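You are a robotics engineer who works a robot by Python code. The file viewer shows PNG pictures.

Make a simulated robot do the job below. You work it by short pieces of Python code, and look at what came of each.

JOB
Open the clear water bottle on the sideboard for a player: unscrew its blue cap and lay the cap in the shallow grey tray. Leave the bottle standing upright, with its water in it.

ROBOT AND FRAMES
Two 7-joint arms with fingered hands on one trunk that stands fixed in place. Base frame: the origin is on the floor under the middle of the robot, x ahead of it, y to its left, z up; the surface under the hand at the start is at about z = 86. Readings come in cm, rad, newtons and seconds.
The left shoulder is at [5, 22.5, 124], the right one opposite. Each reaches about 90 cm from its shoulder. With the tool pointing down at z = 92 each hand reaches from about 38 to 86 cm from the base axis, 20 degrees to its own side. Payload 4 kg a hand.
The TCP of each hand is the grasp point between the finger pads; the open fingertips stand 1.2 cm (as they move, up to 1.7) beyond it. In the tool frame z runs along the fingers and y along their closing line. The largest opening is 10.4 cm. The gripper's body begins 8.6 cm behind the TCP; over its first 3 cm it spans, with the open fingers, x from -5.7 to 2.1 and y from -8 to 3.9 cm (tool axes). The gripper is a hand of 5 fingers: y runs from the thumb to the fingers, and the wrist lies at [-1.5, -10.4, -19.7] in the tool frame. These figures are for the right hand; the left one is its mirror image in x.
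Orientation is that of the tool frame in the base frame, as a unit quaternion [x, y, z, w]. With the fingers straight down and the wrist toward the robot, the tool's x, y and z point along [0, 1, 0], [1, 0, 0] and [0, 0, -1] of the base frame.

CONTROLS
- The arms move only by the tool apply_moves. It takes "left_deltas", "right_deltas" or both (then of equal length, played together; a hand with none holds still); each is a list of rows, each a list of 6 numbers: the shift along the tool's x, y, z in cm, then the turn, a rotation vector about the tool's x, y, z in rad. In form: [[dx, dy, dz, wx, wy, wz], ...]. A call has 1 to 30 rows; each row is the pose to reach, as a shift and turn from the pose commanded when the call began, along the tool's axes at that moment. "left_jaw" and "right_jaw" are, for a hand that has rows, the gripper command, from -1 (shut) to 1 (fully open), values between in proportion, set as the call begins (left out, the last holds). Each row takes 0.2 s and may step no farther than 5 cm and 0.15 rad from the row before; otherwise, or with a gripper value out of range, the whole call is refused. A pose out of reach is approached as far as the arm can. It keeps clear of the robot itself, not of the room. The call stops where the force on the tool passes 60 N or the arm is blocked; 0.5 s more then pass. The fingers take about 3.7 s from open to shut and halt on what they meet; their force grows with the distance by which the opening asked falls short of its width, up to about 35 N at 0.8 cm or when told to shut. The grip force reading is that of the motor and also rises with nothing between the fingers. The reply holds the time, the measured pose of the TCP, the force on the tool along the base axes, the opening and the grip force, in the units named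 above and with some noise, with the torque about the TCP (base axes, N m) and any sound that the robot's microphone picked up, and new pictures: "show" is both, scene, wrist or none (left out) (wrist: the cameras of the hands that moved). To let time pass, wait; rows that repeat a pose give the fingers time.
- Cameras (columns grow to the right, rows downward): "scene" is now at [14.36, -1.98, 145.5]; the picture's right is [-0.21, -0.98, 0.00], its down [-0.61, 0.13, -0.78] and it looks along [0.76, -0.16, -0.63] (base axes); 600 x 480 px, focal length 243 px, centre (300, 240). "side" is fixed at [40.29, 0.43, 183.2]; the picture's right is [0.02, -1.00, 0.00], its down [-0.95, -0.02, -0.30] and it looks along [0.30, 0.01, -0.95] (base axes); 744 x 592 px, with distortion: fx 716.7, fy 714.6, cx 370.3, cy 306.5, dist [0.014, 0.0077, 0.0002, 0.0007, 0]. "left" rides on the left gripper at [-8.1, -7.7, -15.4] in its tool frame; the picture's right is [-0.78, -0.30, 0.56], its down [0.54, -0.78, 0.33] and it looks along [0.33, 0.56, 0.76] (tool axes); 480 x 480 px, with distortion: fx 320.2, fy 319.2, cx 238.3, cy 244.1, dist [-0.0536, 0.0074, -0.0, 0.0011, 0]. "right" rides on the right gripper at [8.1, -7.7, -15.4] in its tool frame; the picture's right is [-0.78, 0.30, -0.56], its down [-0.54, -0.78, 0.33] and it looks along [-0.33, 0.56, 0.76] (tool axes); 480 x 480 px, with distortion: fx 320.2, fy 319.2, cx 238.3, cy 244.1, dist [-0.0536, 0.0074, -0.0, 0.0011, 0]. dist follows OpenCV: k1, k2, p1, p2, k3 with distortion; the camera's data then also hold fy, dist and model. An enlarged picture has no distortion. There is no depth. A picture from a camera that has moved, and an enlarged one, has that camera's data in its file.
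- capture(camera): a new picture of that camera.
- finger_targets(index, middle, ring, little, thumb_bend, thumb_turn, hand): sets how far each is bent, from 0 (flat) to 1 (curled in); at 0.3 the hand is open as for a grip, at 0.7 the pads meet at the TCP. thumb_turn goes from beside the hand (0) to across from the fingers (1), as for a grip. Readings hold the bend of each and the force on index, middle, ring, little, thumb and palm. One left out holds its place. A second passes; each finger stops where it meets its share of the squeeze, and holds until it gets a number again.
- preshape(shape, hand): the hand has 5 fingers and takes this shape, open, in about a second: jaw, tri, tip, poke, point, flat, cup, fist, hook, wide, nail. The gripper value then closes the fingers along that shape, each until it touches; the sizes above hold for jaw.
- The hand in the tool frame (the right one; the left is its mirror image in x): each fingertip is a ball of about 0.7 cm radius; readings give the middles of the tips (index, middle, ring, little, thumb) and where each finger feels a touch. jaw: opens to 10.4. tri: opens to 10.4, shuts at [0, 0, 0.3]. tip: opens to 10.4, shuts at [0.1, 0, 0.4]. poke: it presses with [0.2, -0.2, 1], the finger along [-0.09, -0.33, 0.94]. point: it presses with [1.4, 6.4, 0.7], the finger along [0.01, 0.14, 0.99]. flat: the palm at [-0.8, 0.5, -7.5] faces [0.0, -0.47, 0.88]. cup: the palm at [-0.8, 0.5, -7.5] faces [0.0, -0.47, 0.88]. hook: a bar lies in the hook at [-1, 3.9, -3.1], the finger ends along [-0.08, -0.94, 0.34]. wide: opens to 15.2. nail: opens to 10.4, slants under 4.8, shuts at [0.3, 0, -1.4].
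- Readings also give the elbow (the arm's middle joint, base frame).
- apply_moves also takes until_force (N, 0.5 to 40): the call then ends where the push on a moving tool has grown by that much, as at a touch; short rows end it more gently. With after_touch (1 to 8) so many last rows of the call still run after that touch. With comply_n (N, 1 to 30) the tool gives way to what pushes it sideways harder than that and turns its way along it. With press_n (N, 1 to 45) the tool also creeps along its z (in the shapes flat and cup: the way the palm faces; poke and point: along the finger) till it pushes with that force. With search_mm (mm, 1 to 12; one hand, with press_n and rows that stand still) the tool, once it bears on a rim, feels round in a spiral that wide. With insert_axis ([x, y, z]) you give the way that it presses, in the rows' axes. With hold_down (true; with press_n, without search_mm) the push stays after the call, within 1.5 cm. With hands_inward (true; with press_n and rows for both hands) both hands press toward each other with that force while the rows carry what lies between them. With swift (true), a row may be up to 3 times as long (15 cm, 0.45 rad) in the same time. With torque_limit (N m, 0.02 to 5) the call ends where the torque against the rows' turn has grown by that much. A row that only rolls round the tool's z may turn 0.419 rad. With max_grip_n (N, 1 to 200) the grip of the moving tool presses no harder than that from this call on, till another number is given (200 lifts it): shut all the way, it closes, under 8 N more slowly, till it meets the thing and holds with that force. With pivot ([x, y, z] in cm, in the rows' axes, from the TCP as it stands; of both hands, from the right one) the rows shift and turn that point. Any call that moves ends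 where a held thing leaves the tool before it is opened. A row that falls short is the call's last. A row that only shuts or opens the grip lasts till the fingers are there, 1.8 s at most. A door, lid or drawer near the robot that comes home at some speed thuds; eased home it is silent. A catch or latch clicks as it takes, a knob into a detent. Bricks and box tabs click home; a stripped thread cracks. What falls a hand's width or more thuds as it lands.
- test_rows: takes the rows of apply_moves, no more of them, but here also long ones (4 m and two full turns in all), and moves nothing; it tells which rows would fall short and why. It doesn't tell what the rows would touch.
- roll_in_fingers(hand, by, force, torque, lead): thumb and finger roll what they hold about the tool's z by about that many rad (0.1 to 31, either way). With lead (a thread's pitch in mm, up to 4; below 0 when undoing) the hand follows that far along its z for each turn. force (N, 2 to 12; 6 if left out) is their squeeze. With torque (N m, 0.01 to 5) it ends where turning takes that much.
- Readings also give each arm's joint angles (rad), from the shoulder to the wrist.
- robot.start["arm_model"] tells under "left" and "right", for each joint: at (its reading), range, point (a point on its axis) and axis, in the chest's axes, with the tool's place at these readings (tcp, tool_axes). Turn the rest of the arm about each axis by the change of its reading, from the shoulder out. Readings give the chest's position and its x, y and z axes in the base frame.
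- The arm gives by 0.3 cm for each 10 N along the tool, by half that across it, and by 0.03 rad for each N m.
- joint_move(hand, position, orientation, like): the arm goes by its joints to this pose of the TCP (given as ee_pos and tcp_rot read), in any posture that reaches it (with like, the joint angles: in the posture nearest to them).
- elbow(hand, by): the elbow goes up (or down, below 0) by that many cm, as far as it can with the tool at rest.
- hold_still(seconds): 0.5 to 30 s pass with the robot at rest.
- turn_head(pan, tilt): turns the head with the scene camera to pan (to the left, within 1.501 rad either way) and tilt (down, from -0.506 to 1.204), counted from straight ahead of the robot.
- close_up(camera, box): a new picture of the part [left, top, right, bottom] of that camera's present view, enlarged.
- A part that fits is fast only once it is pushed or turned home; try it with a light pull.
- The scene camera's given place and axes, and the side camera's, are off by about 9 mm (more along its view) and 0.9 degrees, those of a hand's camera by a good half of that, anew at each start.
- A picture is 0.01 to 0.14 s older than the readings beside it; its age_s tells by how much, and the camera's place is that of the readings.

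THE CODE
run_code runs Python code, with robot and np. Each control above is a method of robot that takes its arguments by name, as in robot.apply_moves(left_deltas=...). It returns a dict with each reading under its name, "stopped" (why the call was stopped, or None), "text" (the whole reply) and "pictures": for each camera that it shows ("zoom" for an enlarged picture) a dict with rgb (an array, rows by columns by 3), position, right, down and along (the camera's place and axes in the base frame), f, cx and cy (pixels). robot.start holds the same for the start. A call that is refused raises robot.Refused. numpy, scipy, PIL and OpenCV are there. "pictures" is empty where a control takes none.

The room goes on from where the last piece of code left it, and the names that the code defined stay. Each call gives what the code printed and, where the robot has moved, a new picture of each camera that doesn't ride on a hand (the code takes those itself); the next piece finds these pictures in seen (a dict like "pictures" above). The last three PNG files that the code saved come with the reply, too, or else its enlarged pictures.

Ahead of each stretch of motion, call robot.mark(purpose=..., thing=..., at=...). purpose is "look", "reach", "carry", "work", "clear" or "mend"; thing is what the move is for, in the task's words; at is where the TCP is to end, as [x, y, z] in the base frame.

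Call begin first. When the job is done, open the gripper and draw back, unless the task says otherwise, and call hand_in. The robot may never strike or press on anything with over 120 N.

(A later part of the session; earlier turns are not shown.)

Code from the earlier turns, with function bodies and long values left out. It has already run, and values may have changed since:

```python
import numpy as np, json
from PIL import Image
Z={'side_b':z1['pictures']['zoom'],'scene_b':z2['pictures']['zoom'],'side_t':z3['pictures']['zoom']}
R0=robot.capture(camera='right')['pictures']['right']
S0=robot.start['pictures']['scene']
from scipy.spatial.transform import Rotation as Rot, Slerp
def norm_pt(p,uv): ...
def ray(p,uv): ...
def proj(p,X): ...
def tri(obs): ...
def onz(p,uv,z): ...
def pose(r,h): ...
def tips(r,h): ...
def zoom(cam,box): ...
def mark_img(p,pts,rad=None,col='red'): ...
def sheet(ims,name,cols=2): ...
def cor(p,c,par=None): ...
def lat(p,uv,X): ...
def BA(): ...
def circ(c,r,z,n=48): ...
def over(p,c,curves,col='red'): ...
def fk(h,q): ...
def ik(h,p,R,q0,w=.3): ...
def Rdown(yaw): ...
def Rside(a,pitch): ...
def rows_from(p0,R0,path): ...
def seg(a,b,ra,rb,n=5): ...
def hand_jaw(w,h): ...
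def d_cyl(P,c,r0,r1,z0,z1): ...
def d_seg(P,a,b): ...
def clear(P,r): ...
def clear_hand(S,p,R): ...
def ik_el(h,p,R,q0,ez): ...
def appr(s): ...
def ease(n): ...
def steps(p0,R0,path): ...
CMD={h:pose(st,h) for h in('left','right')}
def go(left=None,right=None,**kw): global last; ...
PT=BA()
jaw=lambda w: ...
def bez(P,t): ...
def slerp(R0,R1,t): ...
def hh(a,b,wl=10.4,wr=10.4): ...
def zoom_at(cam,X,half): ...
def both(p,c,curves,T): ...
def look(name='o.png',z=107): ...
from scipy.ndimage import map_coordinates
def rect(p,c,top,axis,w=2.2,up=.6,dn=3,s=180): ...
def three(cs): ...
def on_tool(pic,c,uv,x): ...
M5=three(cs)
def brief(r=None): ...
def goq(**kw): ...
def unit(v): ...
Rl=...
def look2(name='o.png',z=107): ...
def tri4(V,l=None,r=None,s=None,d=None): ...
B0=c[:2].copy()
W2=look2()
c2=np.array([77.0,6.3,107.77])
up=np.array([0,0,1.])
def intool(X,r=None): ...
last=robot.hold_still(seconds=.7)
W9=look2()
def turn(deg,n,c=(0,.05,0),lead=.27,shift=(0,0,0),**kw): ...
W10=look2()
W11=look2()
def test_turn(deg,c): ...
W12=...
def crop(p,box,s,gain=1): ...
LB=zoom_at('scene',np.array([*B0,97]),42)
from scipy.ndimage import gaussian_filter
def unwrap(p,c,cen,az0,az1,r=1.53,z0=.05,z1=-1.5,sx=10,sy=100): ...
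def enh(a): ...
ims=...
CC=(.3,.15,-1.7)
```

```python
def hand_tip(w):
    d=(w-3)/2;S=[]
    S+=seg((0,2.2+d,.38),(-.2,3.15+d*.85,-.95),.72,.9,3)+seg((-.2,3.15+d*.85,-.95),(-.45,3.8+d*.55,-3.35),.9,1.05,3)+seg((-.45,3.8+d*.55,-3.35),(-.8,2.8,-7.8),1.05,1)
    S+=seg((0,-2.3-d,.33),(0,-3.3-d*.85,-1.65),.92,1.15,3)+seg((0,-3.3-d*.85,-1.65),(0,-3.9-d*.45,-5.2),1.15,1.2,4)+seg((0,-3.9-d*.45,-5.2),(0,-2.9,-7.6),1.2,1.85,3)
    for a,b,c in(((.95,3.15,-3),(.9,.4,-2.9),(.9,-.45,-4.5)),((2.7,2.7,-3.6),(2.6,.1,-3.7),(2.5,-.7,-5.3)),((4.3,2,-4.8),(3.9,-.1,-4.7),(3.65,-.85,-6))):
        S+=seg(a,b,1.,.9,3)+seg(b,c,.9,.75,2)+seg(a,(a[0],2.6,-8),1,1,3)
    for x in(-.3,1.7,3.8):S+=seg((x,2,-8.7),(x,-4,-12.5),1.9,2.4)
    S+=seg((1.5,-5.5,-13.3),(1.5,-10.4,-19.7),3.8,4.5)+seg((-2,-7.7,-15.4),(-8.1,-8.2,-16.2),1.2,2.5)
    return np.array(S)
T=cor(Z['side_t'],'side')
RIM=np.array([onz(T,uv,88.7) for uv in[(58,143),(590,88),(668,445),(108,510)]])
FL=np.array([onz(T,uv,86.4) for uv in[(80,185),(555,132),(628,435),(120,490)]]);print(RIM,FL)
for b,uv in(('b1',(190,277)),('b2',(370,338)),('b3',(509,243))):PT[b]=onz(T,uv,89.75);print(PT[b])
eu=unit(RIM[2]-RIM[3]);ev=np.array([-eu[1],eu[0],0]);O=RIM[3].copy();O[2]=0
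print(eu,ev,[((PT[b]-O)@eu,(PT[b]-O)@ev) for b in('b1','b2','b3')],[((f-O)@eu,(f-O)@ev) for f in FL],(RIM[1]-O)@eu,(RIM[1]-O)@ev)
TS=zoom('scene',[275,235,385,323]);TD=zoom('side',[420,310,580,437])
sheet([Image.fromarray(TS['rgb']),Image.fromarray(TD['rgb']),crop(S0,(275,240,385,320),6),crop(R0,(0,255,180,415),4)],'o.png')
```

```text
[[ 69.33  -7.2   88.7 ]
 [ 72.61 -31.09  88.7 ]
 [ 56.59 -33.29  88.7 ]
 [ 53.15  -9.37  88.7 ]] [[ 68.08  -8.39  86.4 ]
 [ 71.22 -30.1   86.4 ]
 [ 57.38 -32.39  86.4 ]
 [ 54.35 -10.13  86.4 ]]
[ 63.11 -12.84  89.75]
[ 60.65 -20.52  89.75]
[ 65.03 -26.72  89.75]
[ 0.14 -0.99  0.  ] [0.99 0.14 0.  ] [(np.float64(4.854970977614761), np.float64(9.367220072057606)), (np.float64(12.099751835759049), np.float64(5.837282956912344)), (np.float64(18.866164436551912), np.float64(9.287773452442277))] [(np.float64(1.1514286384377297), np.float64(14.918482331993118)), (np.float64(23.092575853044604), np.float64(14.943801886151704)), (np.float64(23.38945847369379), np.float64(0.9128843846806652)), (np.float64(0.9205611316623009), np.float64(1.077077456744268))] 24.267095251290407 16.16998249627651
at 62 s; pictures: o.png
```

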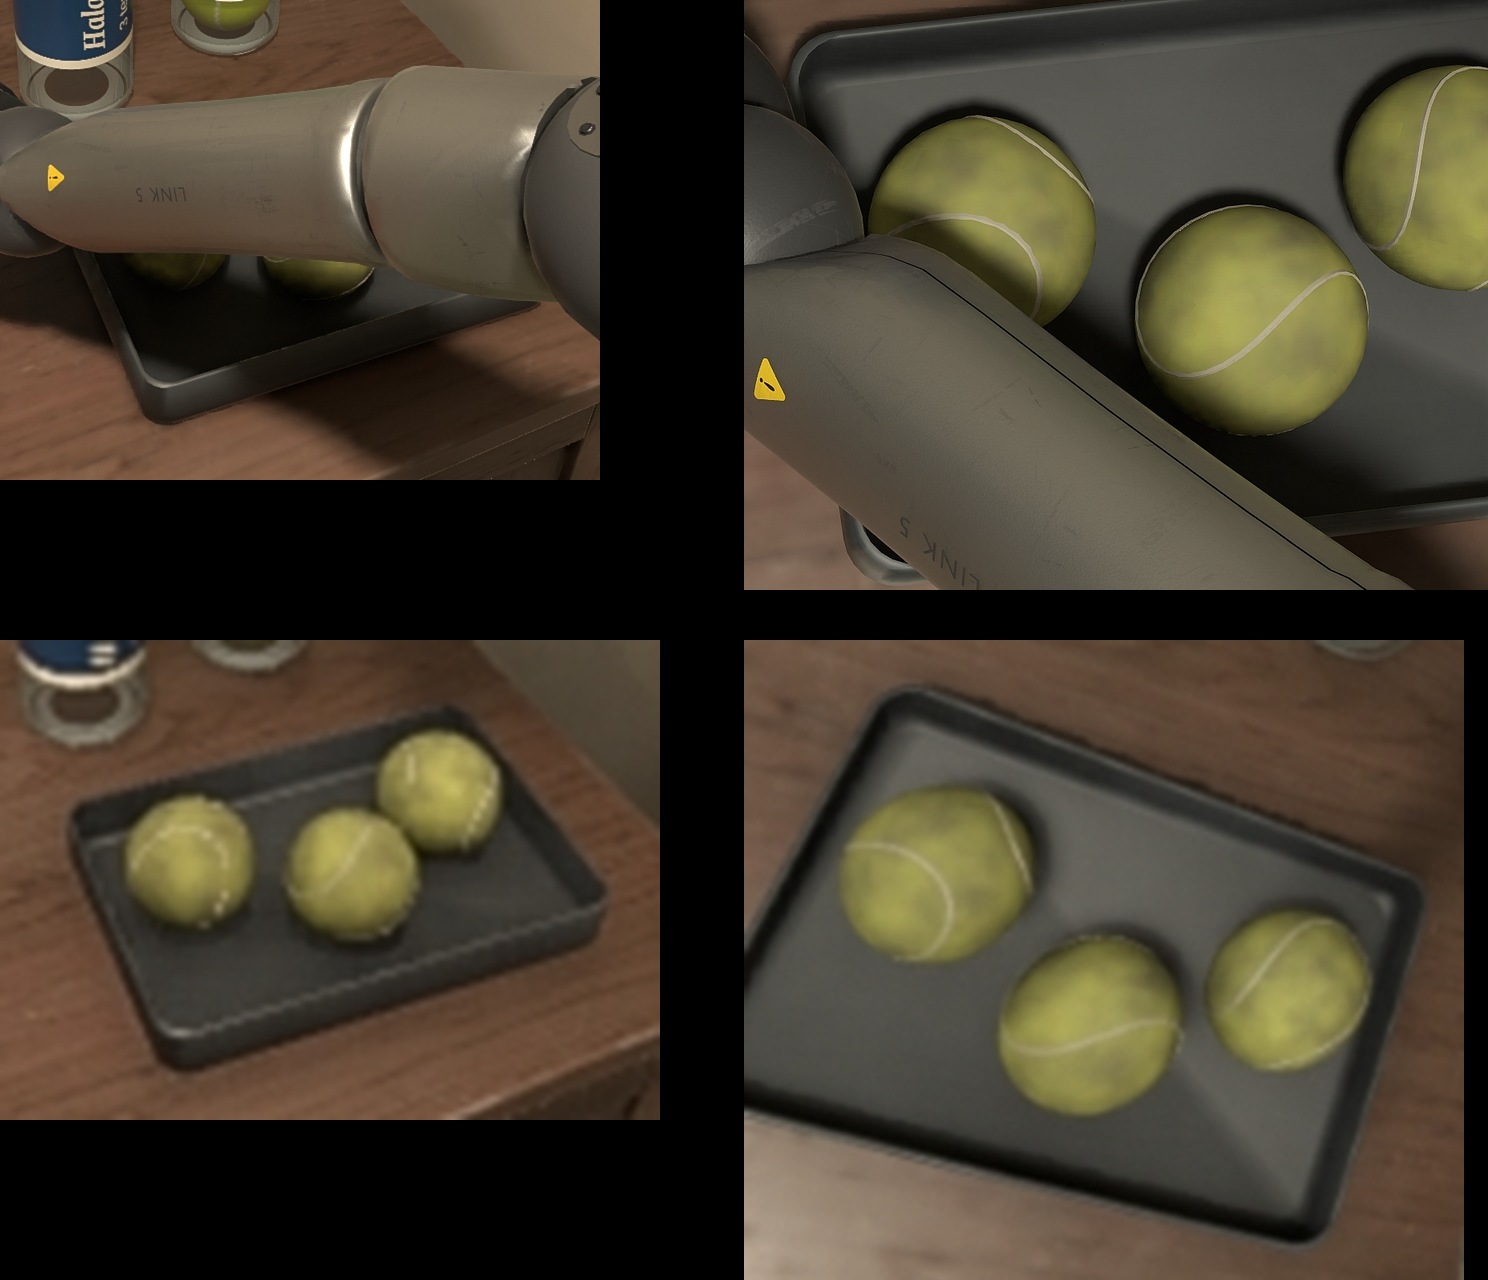

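```python
print('rim corner',tri([(cor(TS,'scene'),(152,383)),(T,(122,498))]),tri([(cor(R0,'right'),((905-744)/4,255+(690-640)/4)),(T,(70,153))]),tri([(cor(R0,'right'),((1318-744)/4,255+(1240-640)/4)),(T,(653,437))]))
BALLS=np.array([PT[b] for b in('b1','b2','b3')]);RZ_=89.0
def tray_clear(P,r):
    db=(np.linalg.norm(P[:,None]-BALLS[None],axis=2).min(1)-3.33-r).min()
    u=(P-O)@eu;v=(P-O)@ev
    inset=.3+.4*np.clip((RZ_-P[:,2])/2.6,0,1)
    d=np.minimum.reduce([u,24.2-u,v,16.15-v])
    dw=(np.hypot(np.where(d>inset,d-inset,np.maximum(-d,0)),np.maximum(P[:,2]-RZ_,0))-r).min()
    return db,dw
CAPS=np.array([(1.0*np.cos(a),.1+1.0*np.sin(a),z,.58) for a in np.linspace(0,6.28,12) for z in(.1,.7)])
HS=np.vstack([hand_tip(3.6),CAPS])
def place_pose(u,v,yaw,beta,al,dz=0):
    R=Rl(yaw,beta)*Rot.from_euler('x',al,degrees=True)
    tilt=np.arccos(-R.apply([0,0,1])[2]);c=O+u*eu+v*ev+[0,0,86.4+.7*np.cos(tilt)+1.55*np.sin(tilt)+dz]
    return c-R.apply([0,.1,.35]),R
from scipy.optimize import minimize
for yaw in range(-110,130,15):
    out=[]
    for lim in(0,12,25):
        best=None
        for x0 in([4,3,0,0],[3,3,-5,5],[5,3,5,-5]):
            def f(x):
                ti=np.array(x[2:]);n=np.linalg.norm(ti);ti=ti*min(1,lim/max(n,1e-6))
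                p,R=place_pose(max(x[0],2.2),max(x[1],2.2),yaw,*ti);db,dw=tray_clear(p+R.apply(HS[:,:3]),HS[:,3]);return -min(db,dw+.3),ti,db,dw
            s=minimize(lambda x:f(x)[0],x0,method='Nelder-Mead',options=dict(maxfev=220,initial_simplex=np.array(x0)+np.vstack([np.zeros(4),np.diag([.7,.7,10,10])])))
            if best is None or s.fun<best[0]:best=(s.fun,s.x[:2],*f(s.x)[1:])
        out.append('%s %s b%.2f w%.2f'%(best[1].round(1),best[2].round(0),best[3],best[4]))
    print(yaw,' | '.join(out))
```

```text
rim corner (array([53.53, -9.75, 89.71]), [0.11, 0.11]) (array([69.07, -7.86, 87.55]), [0.16, 0.16]) (array([ 56.89, -32.67,  88.8 ]), [0.02, 0.02])
-110 [4.8 2.7] [ 0. -0.] b0.02 w-0.28 | [5.2 3.5] [-12.  -3.] b0.57 w0.27 | [5.5 3.7] [-16.  -5.] b0.75 w0.45
code53:15: RuntimeWarning: invalid value encountered in arccos
  tilt=np.arccos(-R.apply([0,0,1])[2]);c=O+u*eu+v*ev+[0,0,86.4+.7*np.cos(tilt)+1.55*np.sin(tilt)+dz]
-95 [4. 3.] [0. 0.] bnan wnan | [5.6 2.7] [-10.  -7.] b0.61 w0.31 | [6.  3.4] [-22.  -8.] b0.92 w0.62
-80 [5.7 0.7] [0. 0.] b-0.14 w0.01 | [5.7 2.5] [-9. -8.] b0.69 w0.39 | [5.4 2.8] [-25.   1.] b0.79 w0.49
-65 [2.1 1.6] [0. 0.] b-0.23 w-0.54 | [5.2 2.8] [-9. -8.] b0.33 w0.03 | [5.1 3.2] [-21.  -9.] b0.38 w0.08
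-50 [1.7 2.2] [0. 0.] b-0.19 w-0.83 | [5.2 3.2] [-8. -9.] b-0.17 w-0.47 | [4.8 4.2] [-19. -16.] b0.26 w-0.04
-35 [4.  1.9] [-0.  0.] b-0.53 w-0.92 | [5.2 2.1] [  6. -11.] b-0.20 w-0.92 | [4.9 4.3] [-19. -13.] b-0.03 w-0.33
-20 [3.9 0.8] [0. 0.] b-0.23 w-0.74 | [ 4.7 -1.8] [11. -5.] b-0.20 w-0.73 | [ 3.8 -5.7] [ 23. -10.] b-0.17 w-0.69
-5 [6.1 0.1] [0. 0.] b-0.15 w-0.49 | [ 5.6 -0.3] [-12.   2.] b-0.03 w-0.49 | [1.5 2.1] [24. -6.] b0.38 w-0.48
10 [7.3 0.3] [ 0. -0.] b0.07 w-0.42 | [ 8.1 -3.2] [12. -0.] b0.05 w-0.42 | [0.8 1.8] [25.  0.] b0.74 w-0.42
25 [3.  1.9] [0. 0.] b-0.05 w-0.54 | [0.7 4. ] [11.  6.] b-0.09 w-0.39 | [0.4 3.6] [15. 18.] b0.00 w-0.30
40 [2.6 4.3] [-0.  0.] b0.00 w-0.30 | [3.  3.6] [ 5. 11.] b0.13 w-0.26 | [2.9 4. ] [7. 7.] b0.12 w-0.18
55 [4. 3.] [0. 0.] bnan wnan | [3.8 4.3] [12.  1.] b0.40 w0.10 | [3.9 4.3] [13.  1.] b0.41 w0.11
70 [4. 3.] [0. 0.] bnan wnan | [4.5 4. ] [ 8. -8.] b0.83 w0.53 | [4.5 4.1] [11. -8.] b0.83 w0.53
85 [4. 3.] [0. 0.] bnan wnan | [5.  3.1] [10. -1.] b0.84 w0.53 | [5.  3.3] [16.  0.] b0.85 w0.55
100 [4.8 2.3] [ 0. -0.] b0.40 w0.10 | [4.9 2.5] [12.  1.] b0.64 w0.34 | [4.9 2.6] [22. -1.] b0.73 w0.43
115 [4.5 1.5] [0. 0.] b0.23 w-0.07 | [4.6 2.4] [12.  3.] b0.41 w0.11 | [4.5 2.6] [24.  3.] b0.46 w0.16
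at 62 s; pictures: none, as the robot has not moved
```

```python
if test_turn(10,CC):
    turn(10,3,c=CC,shift=(.15,0,.05),torque_limit=.6)
p0,R0_=CMD['left'];a0=p0+R0_.apply(CC)
capM=np.array([77.1,6.4,107.2]);C1=np.array([0,.12,.35])
lp=[(p0,R0_),(p0,R0_)]
for t in ease(18):
    s=np.clip((t-.04)/.9,0,1);R=Rl(57-72*s,75*(1-s));k=min(1,t*2.5)
    lp.append((a0+(capM-a0)*t+[0,0,1.8*np.sin(np.pi*t**.6)]-R.apply(np.array(CC)+(C1-CC)*k),R))
print(steps(p0,R0_,lp),[hh(a,CMD['right'],5,4) for a in lp[::3]])
t=robot.test_rows(left_deltas=rows_from(p0,R0_,lp))['text'];print(t)
if t.startswith('every') and abs(last['left_torque'][2])<.15 and steps(p0,R0_,lp)[1]<.15:
    robot.mark(purpose='reach',thing='blue cap',at=lp[-1][0].tolist())
    goq(left=lp,right=[CMD['right']]*len(lp),left_jaw=jaw(5.0),max_grip_n=16)
    W14=look2()
```

```text
every row is in reach 2.9
time 62.8
stopped None
left_ee_pos [78.26, 5.25, 107.18]
left_contact_force [1.6, -1.0, 3.0]
left_torque [0.05, 0.13, -0.02]
left_gripper_width 1.28
left_grasp_force 34.8
left_finger forces [32.5, 28.1, 0.1, 0.0, 39.9, 0.1]
left_fingertips [[-0.25, 0.94, 0.28], [0.85, -0.14, -5.99], [2.56, -0.4, -6.47], [3.66, -0.59, -6.93], [0.31, -1.2, 0.2]]
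left_touch [[-0.12, 1.3, -0.72], [0.86, 0.86, -2.99], None, None, [0.28, -1.33, -1.03]]
right_contact_force [-2.0, 1.0, 0.9]
right_torque [0.05, -0.26, -0.02]
right_gripper_width 3.37
right_finger forces [15.5, 3.4, 4.9, 2.5, 29.6, 0.0]
["left joints allow a turn about the tool's z of: [0.873, -3.491]"]
(np.float64(0.46), 0.14) [2.9, 3.4, 6.4, 7.6, 7.8, 8.3, 8.2]
every row is in reach
left fingertips at the last pose, as now bent (base frame): [[77.8, 6.0, 107.2], [77.1, 7.3, 113.4], [77.2, 8.9, 113.9], [77.3, 10.1, 114.4], [75.9, 7.0, 107.2]]
time 68.0
stopped None
left_ee_pos [76.91, 6.33, 107.47]
left_contact_force [-0.3, -0.1, 0.4]
left_torque [-0.02, -0.02, 0.03]
left_gripper_width 4.98
left_grasp_force 0.2
left_finger forces [0.0, 0.0, 0.1, 0.1, 0.0, 0.1]
left_fingertips [[-0.04, 3.21, 0.37], [0.91, -0.43, -4.7], [2.56, -0.71, -5.65], [3.62, -0.81, -6.14], [0.06, -3.28, 0.28]]
left_touch None
right_contact_force [-0.5, -0.1, 1.2]
right_torque [0.05, 0.03, -0.01]
right_gripper_width 3.43
right_finger forces [12.0, 2.2, 3.5, 1.2, 20.0, 0.0]
["left joints allow a turn about the tool's z of: [0.698, -1.047]", "right joints allow a turn about the tool's z of: [0.698, -0.524]"]
at 68 s; pictures: scene, side, o.png
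```

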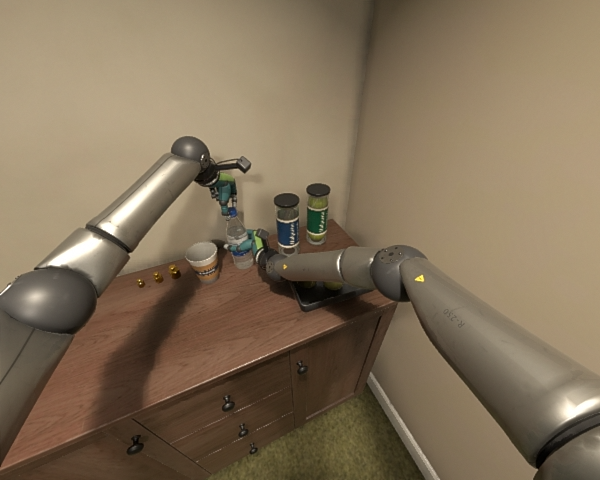

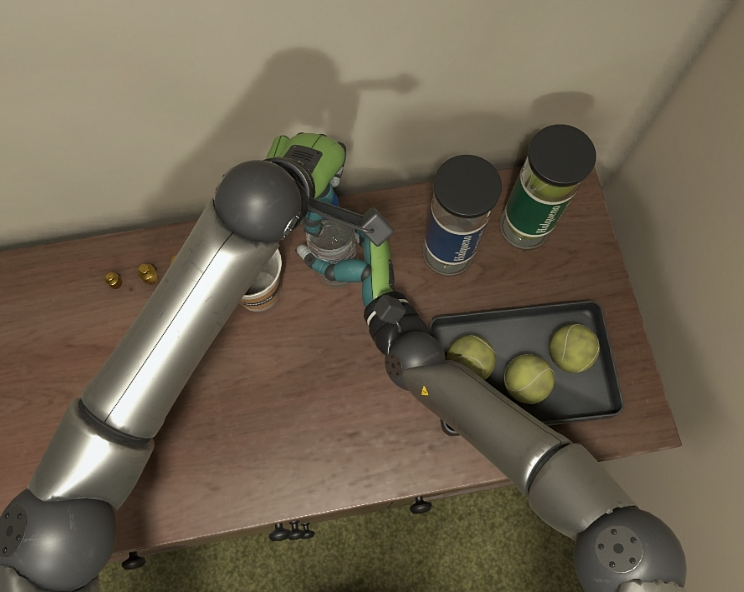

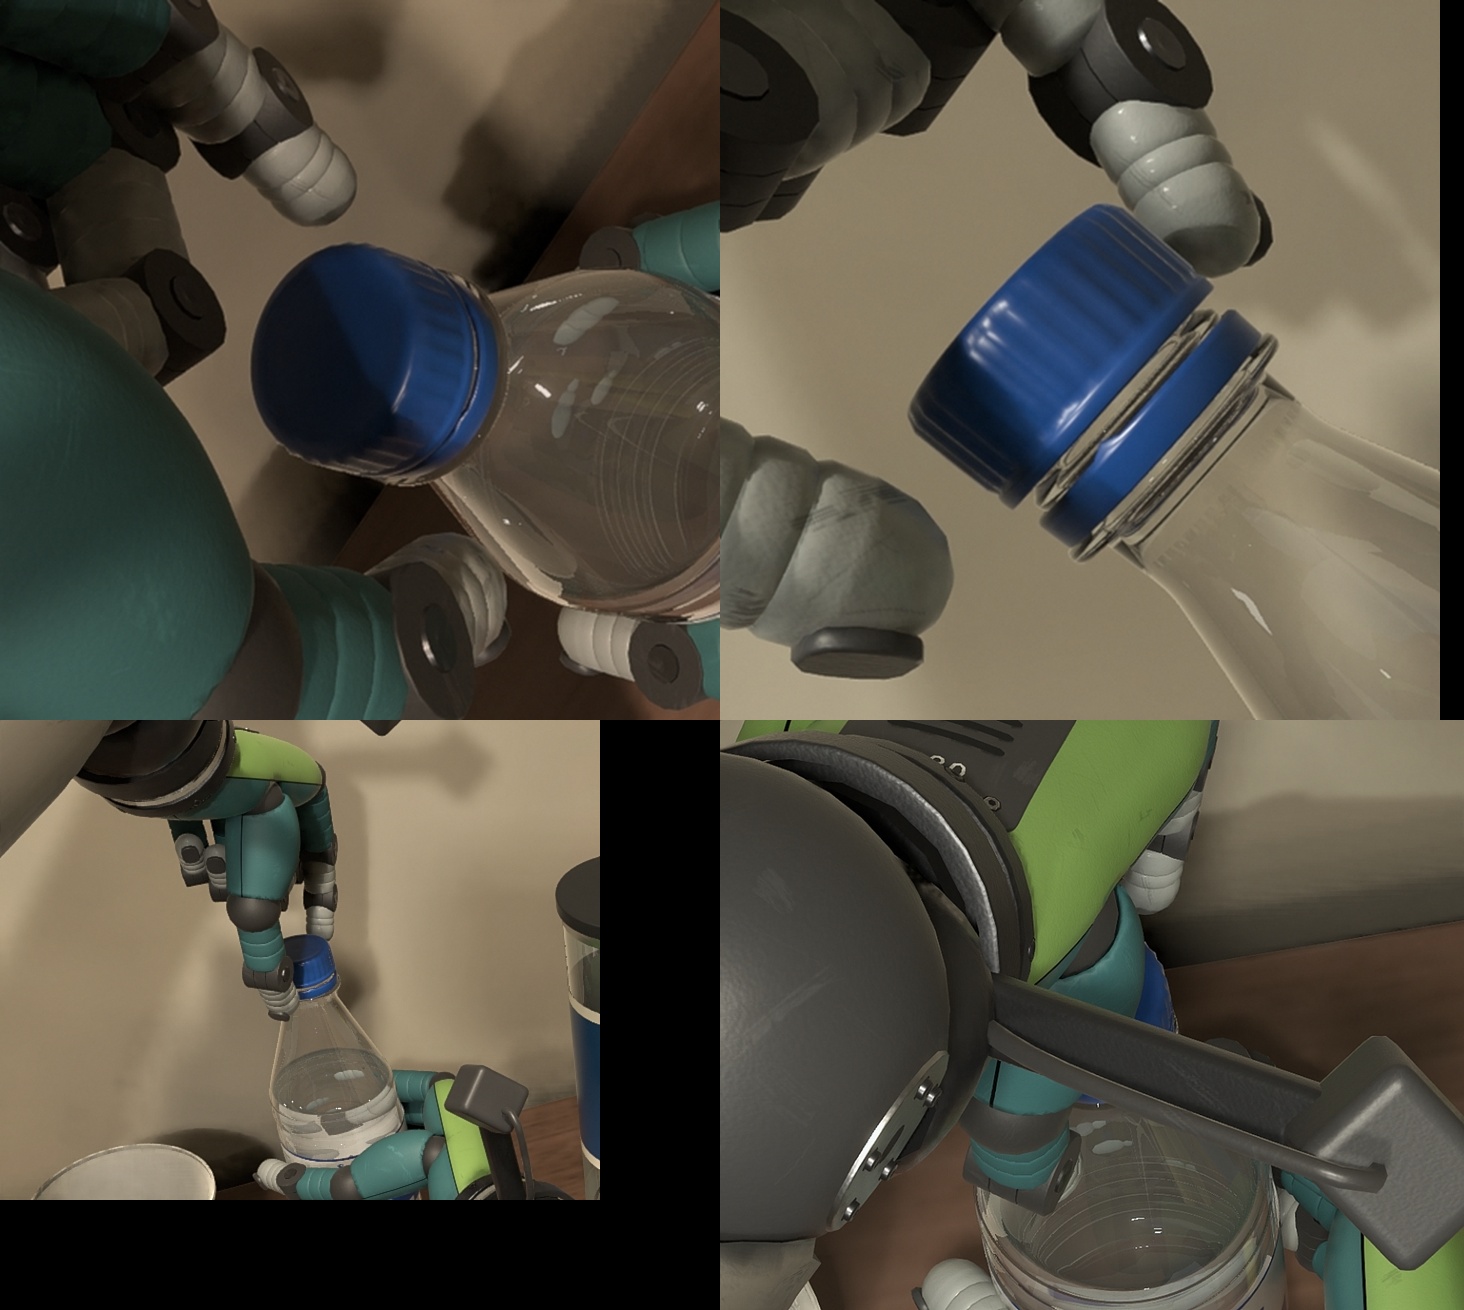

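```python
c,e1=tri4(W14,l=(337,352),r=(995,298),s=(306,949))
i,e2=tri4(W14,l=(314,185),r=(1197,217),s=(320,926),d=(1148,880))
th,e3=tri4(W14,l=(448,595),r=(862,563),s=(281,1001))
print(c,e1,i,e2,th,e3)
for X in(c-[0,0,.68],i,th):print(intool(X))
sheet([rect(W2[1],'right',c2,up),rect(W14[1],'right',c,up)],'r.png',cols=2)
```

```text
[ 76.74   6.09 108.02] [0.07, 0.07, 0.11] [ 79.82   5.42 107.27] [0.2, 0.09, 0.21, 0.09] [ 73.69   7.08 107.23] [0.14, 0.12, 0.17]
[-0.27 -0.11  0.14]
[-0.13  3.05  0.21]
[-0.1  -3.31  0.23]
at 68 s; pictures: r.png
```

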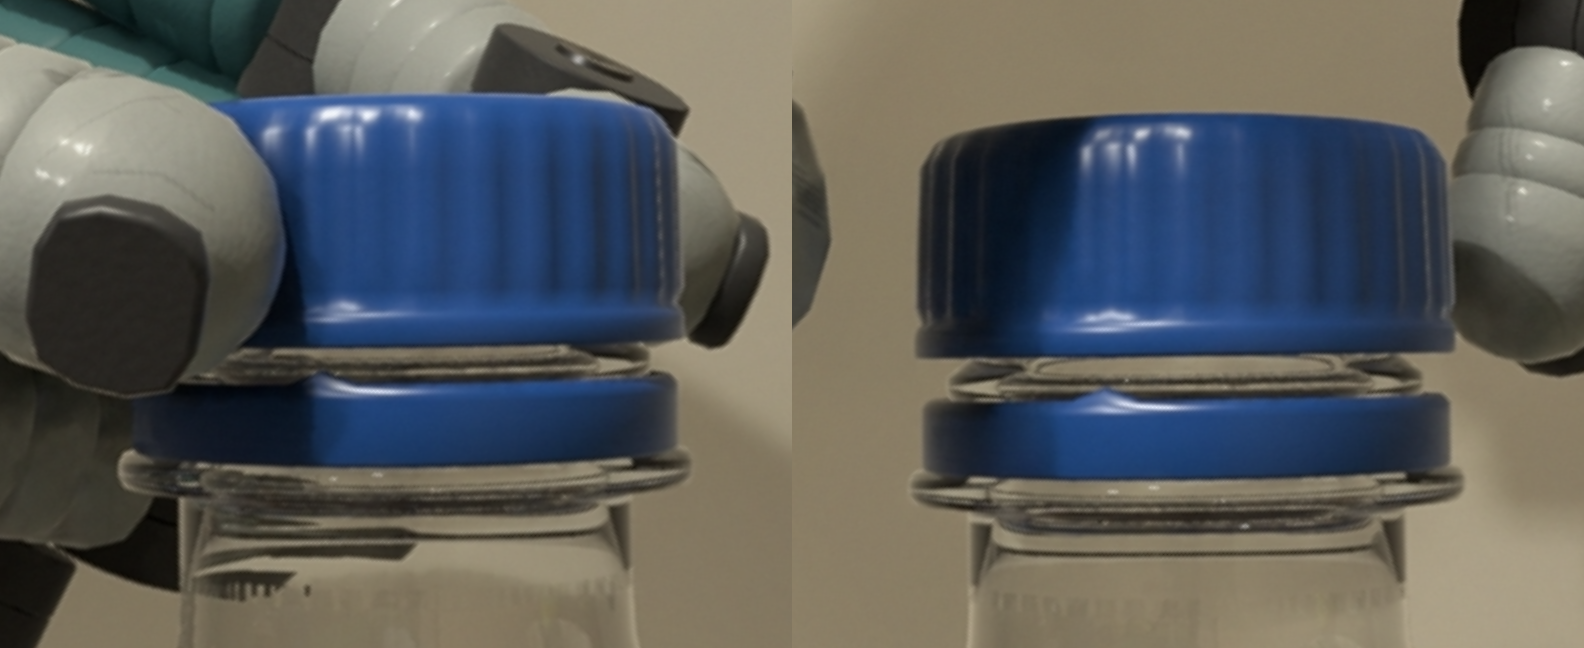

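```python
robot.mark(purpose='work',thing='blue cap',at=(CMD['left'][0]+[0,0,.3]).tolist())
last=robot.roll_in_fingers(hand='left',by=-3.0,force=6,lead=-3);brief()
W15=look2()
sheet([rect(W14[1],'right',c,up),rect(W15[1],'right',c,up)],'r.png',cols=2)
```

```text
time 97.0
stopped None
left_ee_pos [76.96, 6.19, 107.64]
left_contact_force [-0.6, -0.9, 1.3]
left_torque [0.01, -0.01, 0.01]
left_gripper_width 3.9
left_grasp_force 0.1
left_finger forces [0.1, 0.0, 0.0, 0.0, 0.1, 0.0]
left_fingertips [[0.0, 2.75, 0.34], [0.86, -0.44, -4.81], [2.57, -0.61, -5.8], [3.65, -0.76, -6.35], [0.03, -2.71, 0.34]]
left_touch None
right_contact_force [-0.6, -0.8, -0.1]
right_torque [0.07, -0.05, 0.02]
right_gripper_width 3.5
right_finger forces [12.3, 2.0, 2.3, 1.2, 18.4, 0.1]
['fingers rolled: -3.002', 'strokes: 4']
at 97 s; pictures: scene, side, o.png, r.png
```

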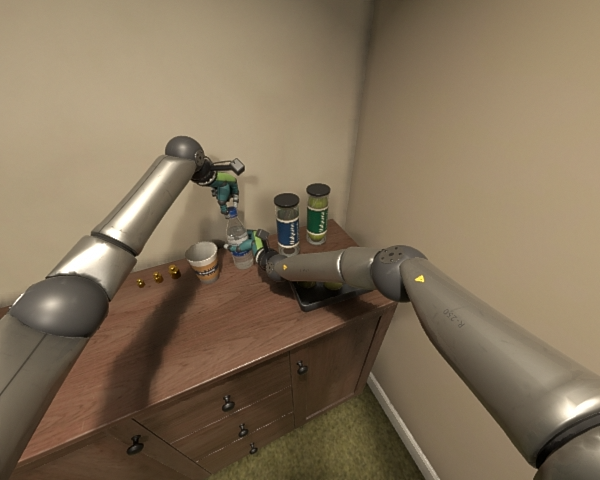

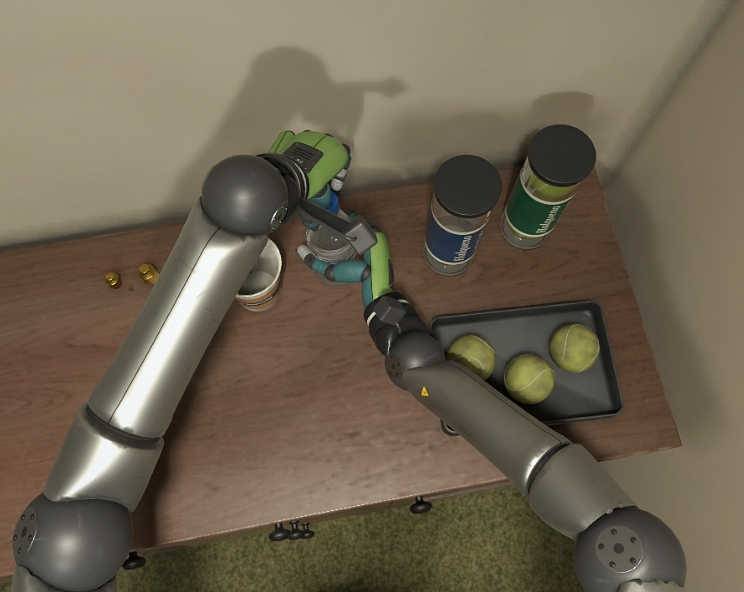

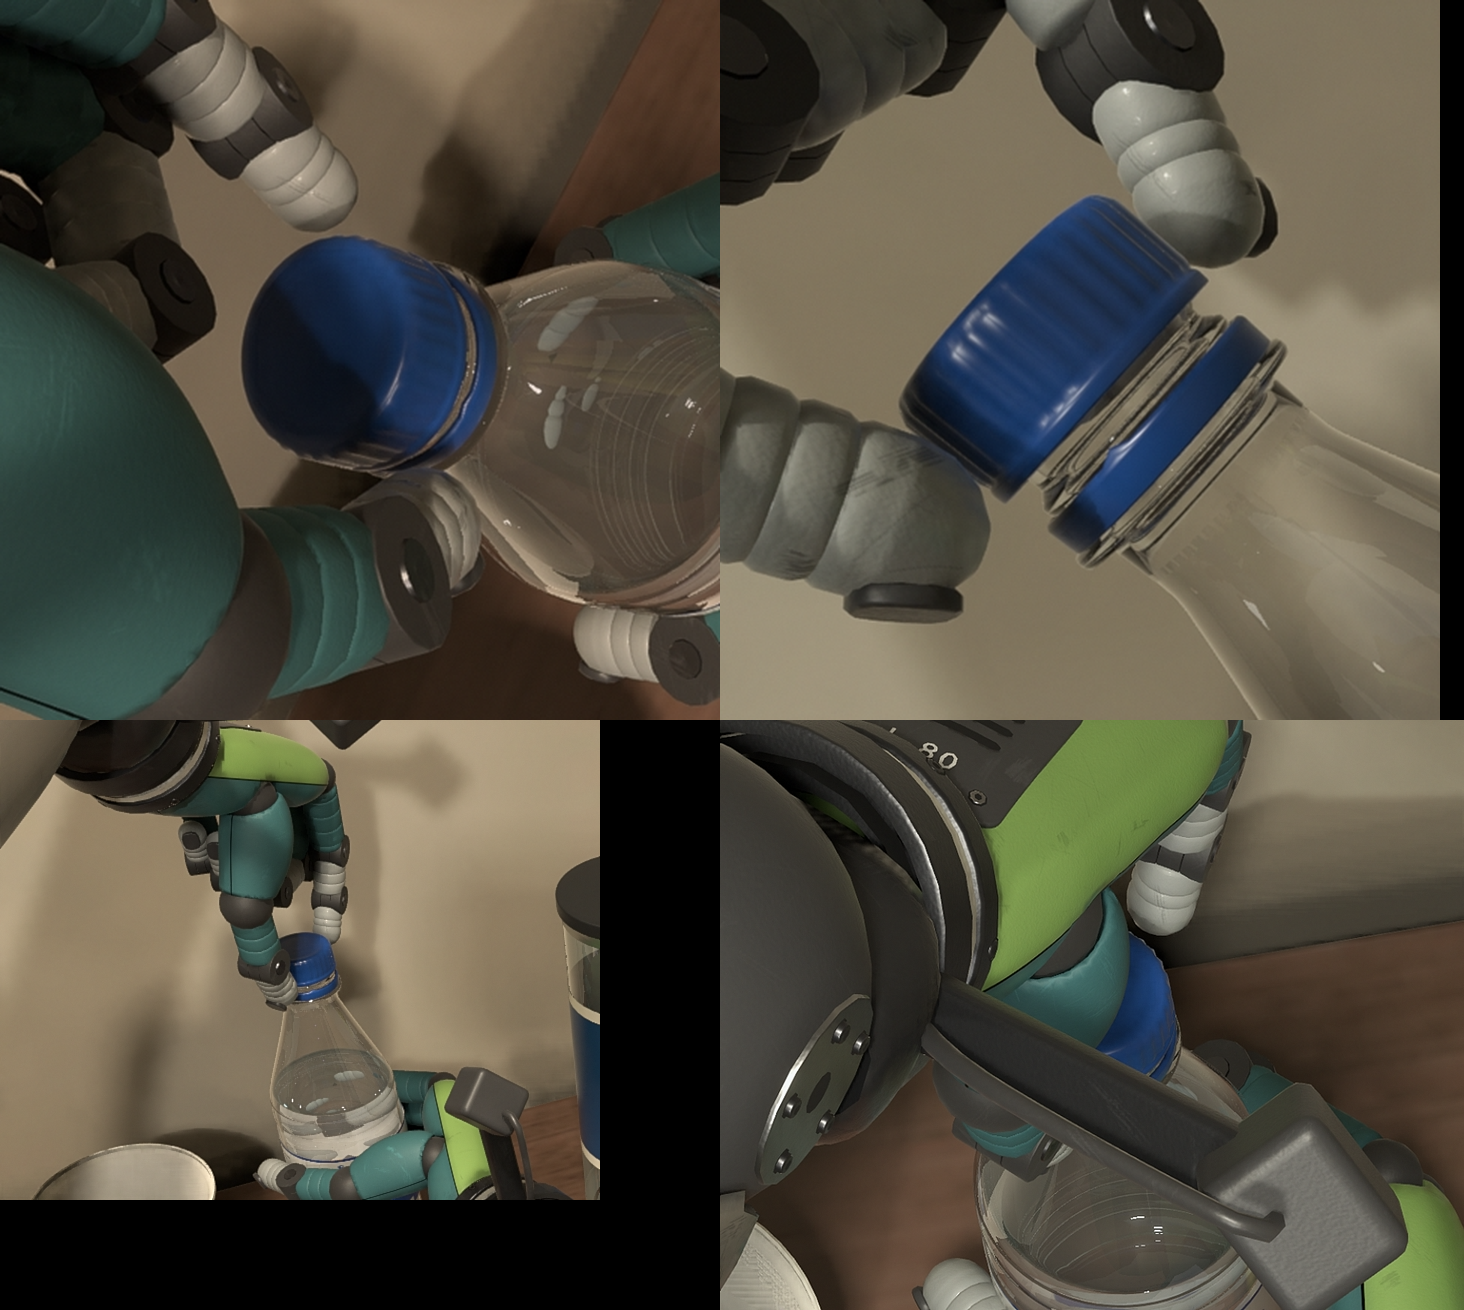

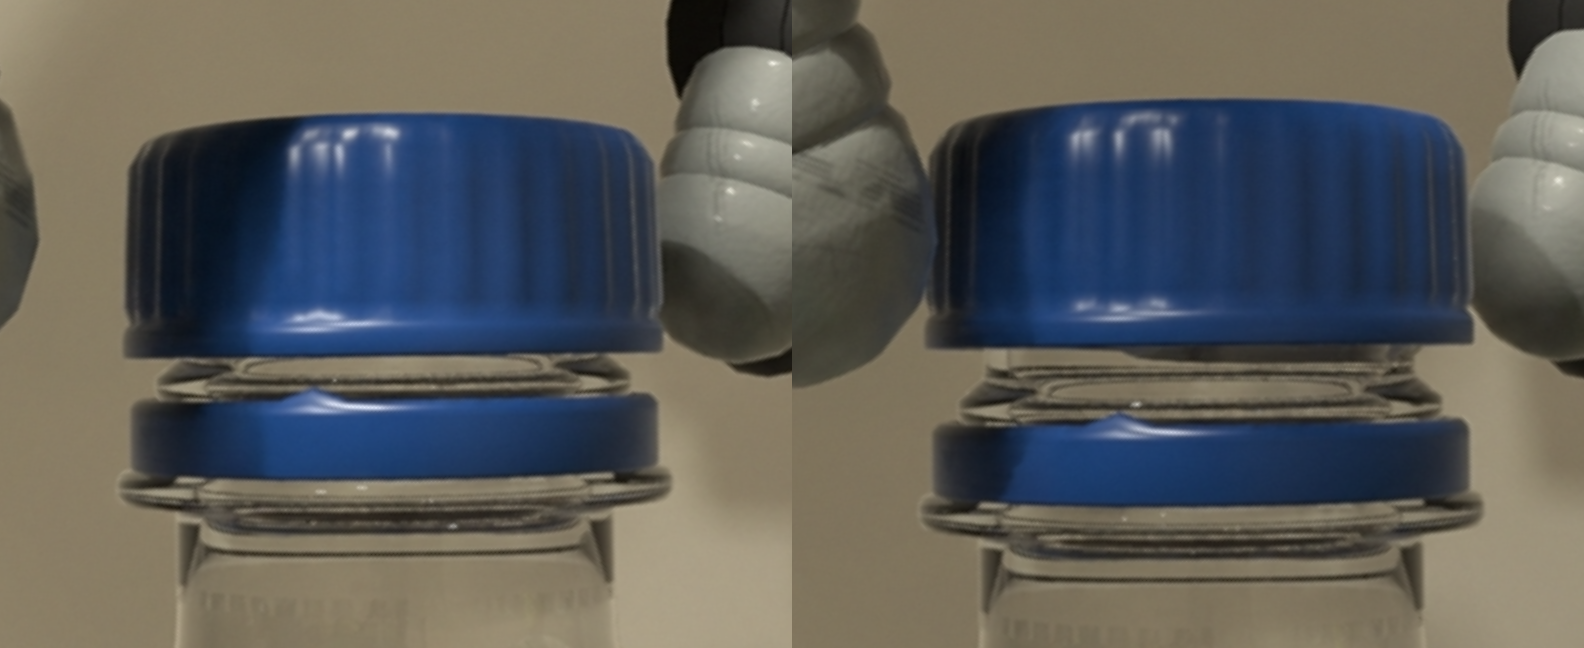

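```python
robot.mark(purpose='work',thing='blue cap',at=(pose(last,'left')[0]+[0,0,.5]).tolist())
last=robot.roll_in_fingers(hand='left',by=-8.0,force=6,lead=-4);brief();print(last['left_tcp_rot'])
W16=look2()
sheet([rect(W15[1],'right',c,up,up=1.5),rect(W16[1],'right',c,up,up=1.5)],'r.png',cols=2)
```

```text
time 109.4
stopped it has come off its thread and is still held
left_ee_pos [77.0, 6.28, 108.07]
left_contact_force [0.0, 0.1, -0.2]
left_torque [0.03, -0.01, 0.01]
left_gripper_width 2.3
left_grasp_force 5.5
left_finger forces [6.2, 0.0, 0.0, 0.0, 5.6, 0.0]
left_fingertips [[0.09, 2.03, 0.42], [0.85, -0.25, -5.91], [2.46, -0.42, -6.5], [3.71, -0.59, -6.95], [0.02, -2.13, 0.26]]
left_touch [[0.11, 1.53, 0.36], None, None, None, [0.16, -1.62, 0.26]]
right_contact_force [-1.0, -1.2, -0.2]
right_torque [0.05, -0.07, -0.01]
right_gripper_width 3.5
right_finger forces [11.4, 2.2, 2.6, 1.2, 18.1, 0.0]
['fingers rolled: -1.92', 'strokes: 2', 'stopped: it has come off its thread and is still held']
[0.52, 0.854, -0.001, 0.01]
at 109 s; pictures: scene, side, o.png, r.png
```

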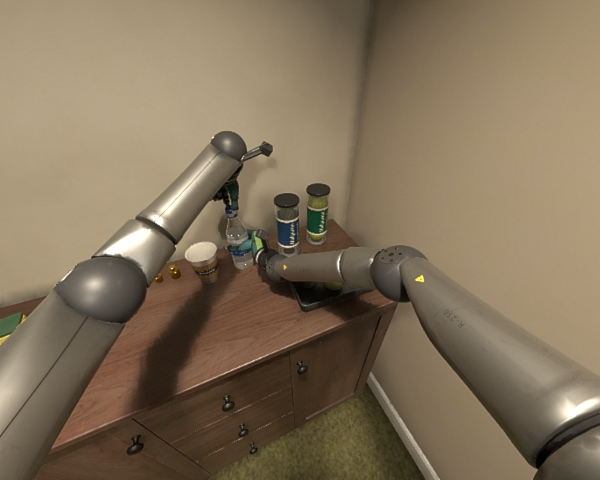

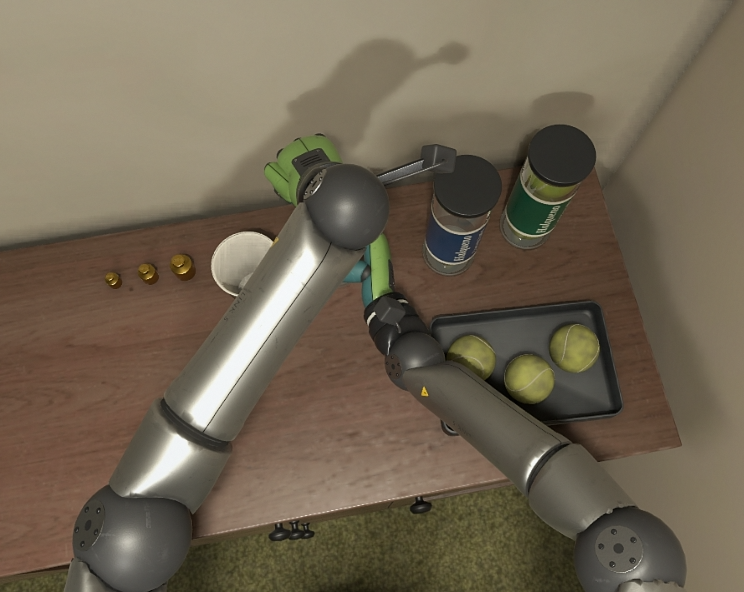

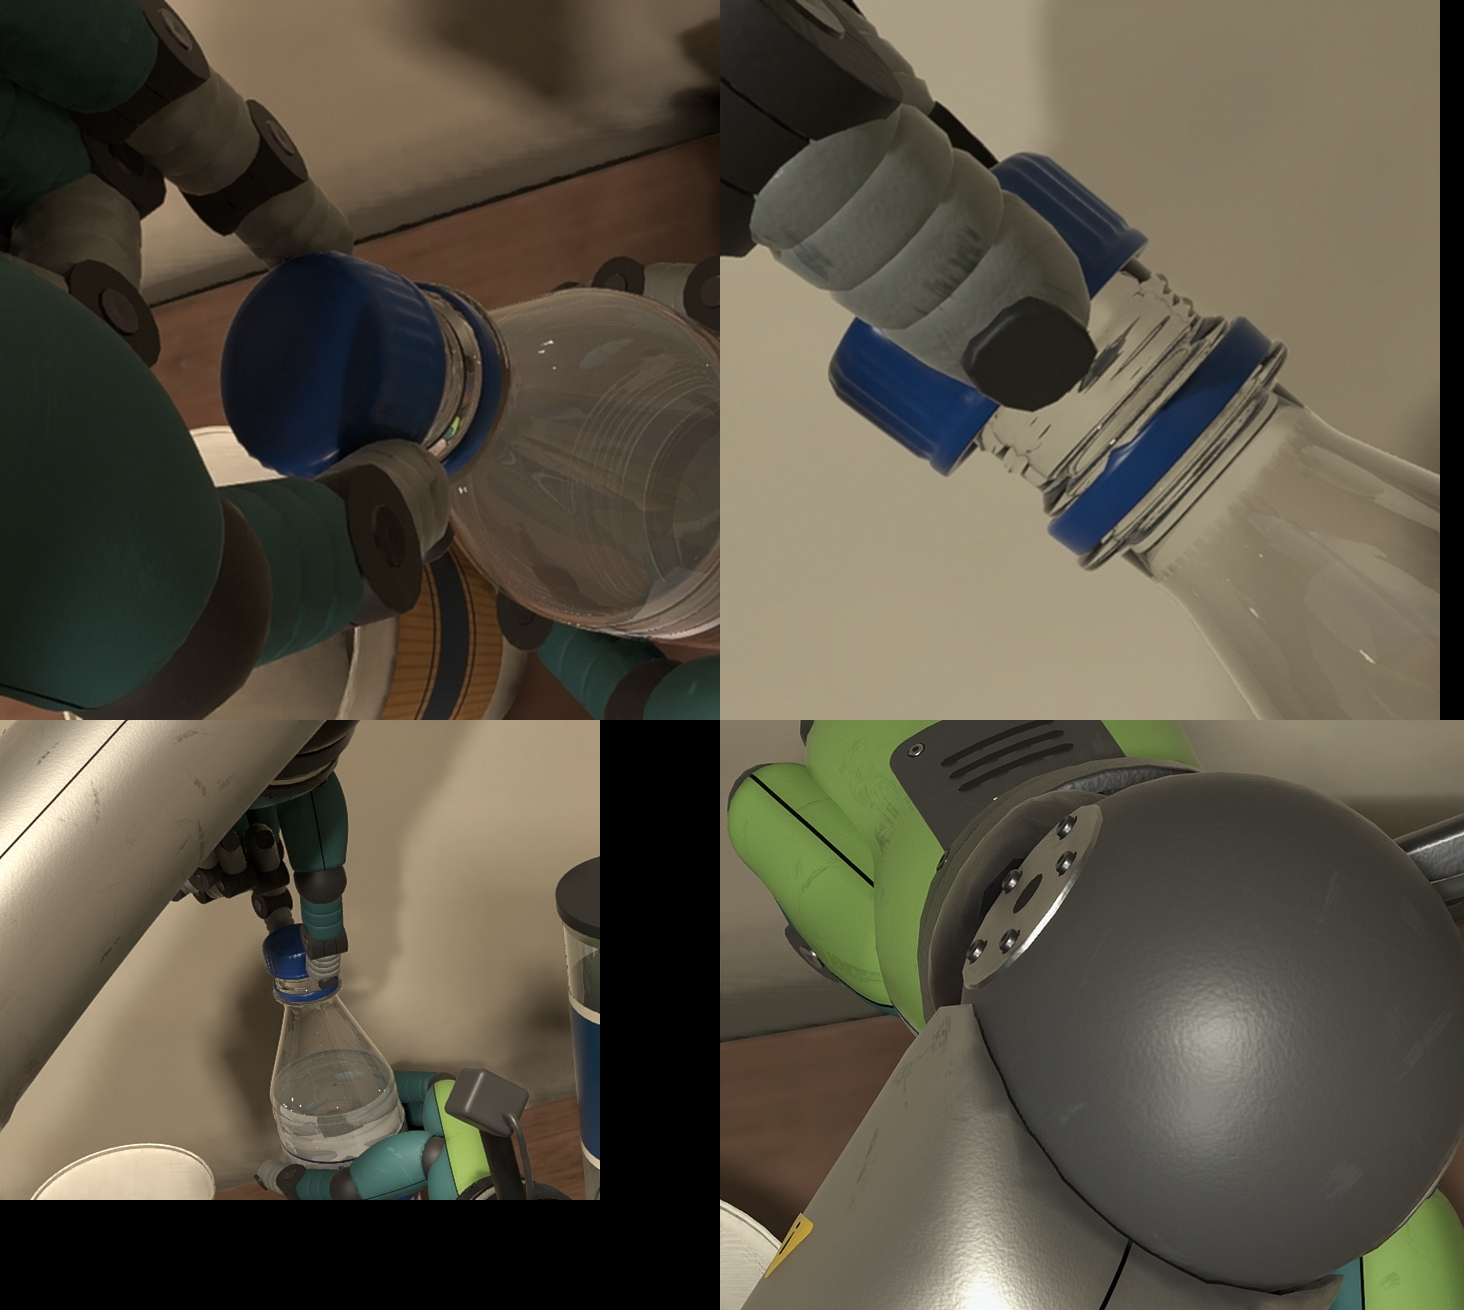

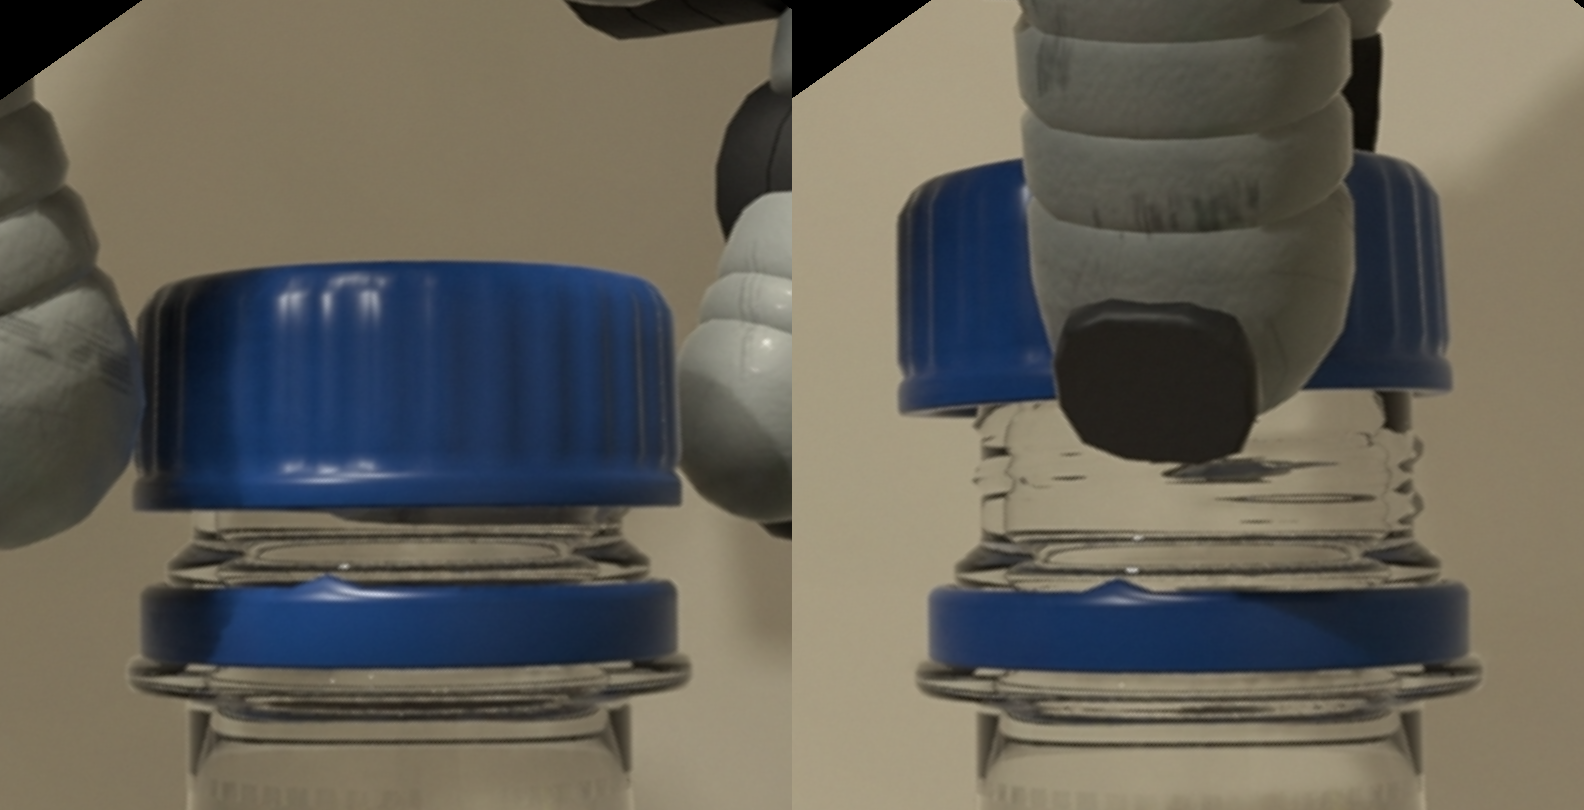

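```python
CMD['left']=pose(last,'left');p0,R0_=CMD['left']
lp=[(p0+[0,0,4*t],R0_) for t in(.08,.22,.42,.66,.88,1)]
robot.mark(purpose='carry',thing='blue cap',at=lp[-1][0].tolist())
goq(left=lp,until_force=4)
W17=look2(z=109.5)
if not last['stopped'] and last['left_gripper_width']>1.5:
    robot.mark(purpose='clear',thing='clear water bottle',at=CMD['right'][0].tolist())
    goq(right=[CMD['right']],right_jaw=jaw(7.4));print(last['right_fingertips'],last['right_ee_pos'],last['right_joint angles'],last['left_joint angles'])
B0=np.array([77.1,6.3]);cs=[circ(B0,1.25,107.4),circ(B0,3.2,86.6),circ(B0,3.2,99.5),circ(PT['cup'],4.55,96.9)]
a=zoom_at('scene',np.array([*B0,99]),45);b=robot.capture(camera='right')['pictures']['right'];cL=robot.capture(camera='left')['pictures']['left']
over(a,'scene',cs).resize((1200,960),Image.LANCZOS).save('s.png')
sheet([over(b,'right',cs).resize((800,800),Image.LANCZOS),over(cL,'left',cs).resize((800,800),Image.LANCZOS)],'r.png')
```

```text
time 111.6
stopped None
left_ee_pos [77.07, 6.17, 112.15]
left_contact_force [-0.5, 0.2, 0.0]
left_torque [0.0, 0.01, -0.01]
left_gripper_width 2.32
left_grasp_force 16.3
left_finger forces [15.0, 0.0, 0.1, 0.0, 14.7, 0.0]
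left_fingertips [[0.03, 1.79, 0.48], [0.85, -0.25, -5.91], [2.56, -0.41, -6.54], [3.71, -0.59, -6.95], [0.09, -2.1, 0.28]]
left_touch [[-0.07, 1.4, 0.36], None, None, None, [0.18, -1.57, 0.3]]
right_contact_force [-0.2, -0.3, -0.2]
right_torque [0.05, -0.09, -0.01]
right_gripper_width 3.44
right_finger forces [12.1, 2.4, 2.5, 1.0, 17.6, 0.0]
["left joints allow a turn about the tool's z of: [1.396, -0.349]"]
time 113.3
stopped None
left_ee_pos [77.06, 6.16, 112.16]
left_contact_force [0.7, 0.8, -0.4]
left_torque [0.01, 0.02, -0.02]
left_gripper_width 2.31
left_grasp_force 15.8
left_finger forces [16.5, 0.1, 0.1, 0.0, 15.9, 0.0]
left_fingertips [[0.03, 1.79, 0.48], [0.85, -0.25, -5.91], [2.54, -0.39, -6.67], [3.71, -0.59, -6.95], [-0.14, -2.07, 0.3]]
left_touch [[0.07, 1.44, 0.34], None, None, None, [0.08, -1.58, 0.26]]
right_contact_force [-0.1, -0.3, 0.7]
right_torque [0.02, 0.04, 0.02]
right_gripper_width 7.32
right_finger forces [0.1, 0.0, 0.1, 0.1, 0.0, 0.0]
["right joints allow a turn about the tool's z of: [0.698, -0.524]"]
[[0.53, 4.45, 0.4], [-1.09, 4.38, 0.43], [-2.78, 4.57, -0.07], [-4.36, 4.54, -1.3], [-0.01, -4.49, 0.32]] [78.16, 8.73, 95.46] [1.326, 0.075, -2.061, 0.831, -0.737, -0.459, -2.274] [1.503, -0.028, -0.984, 0.693, 0.49, -1.534, 1.023]
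at 113 s; pictures: scene, side, o.png, s.png, r.png
```

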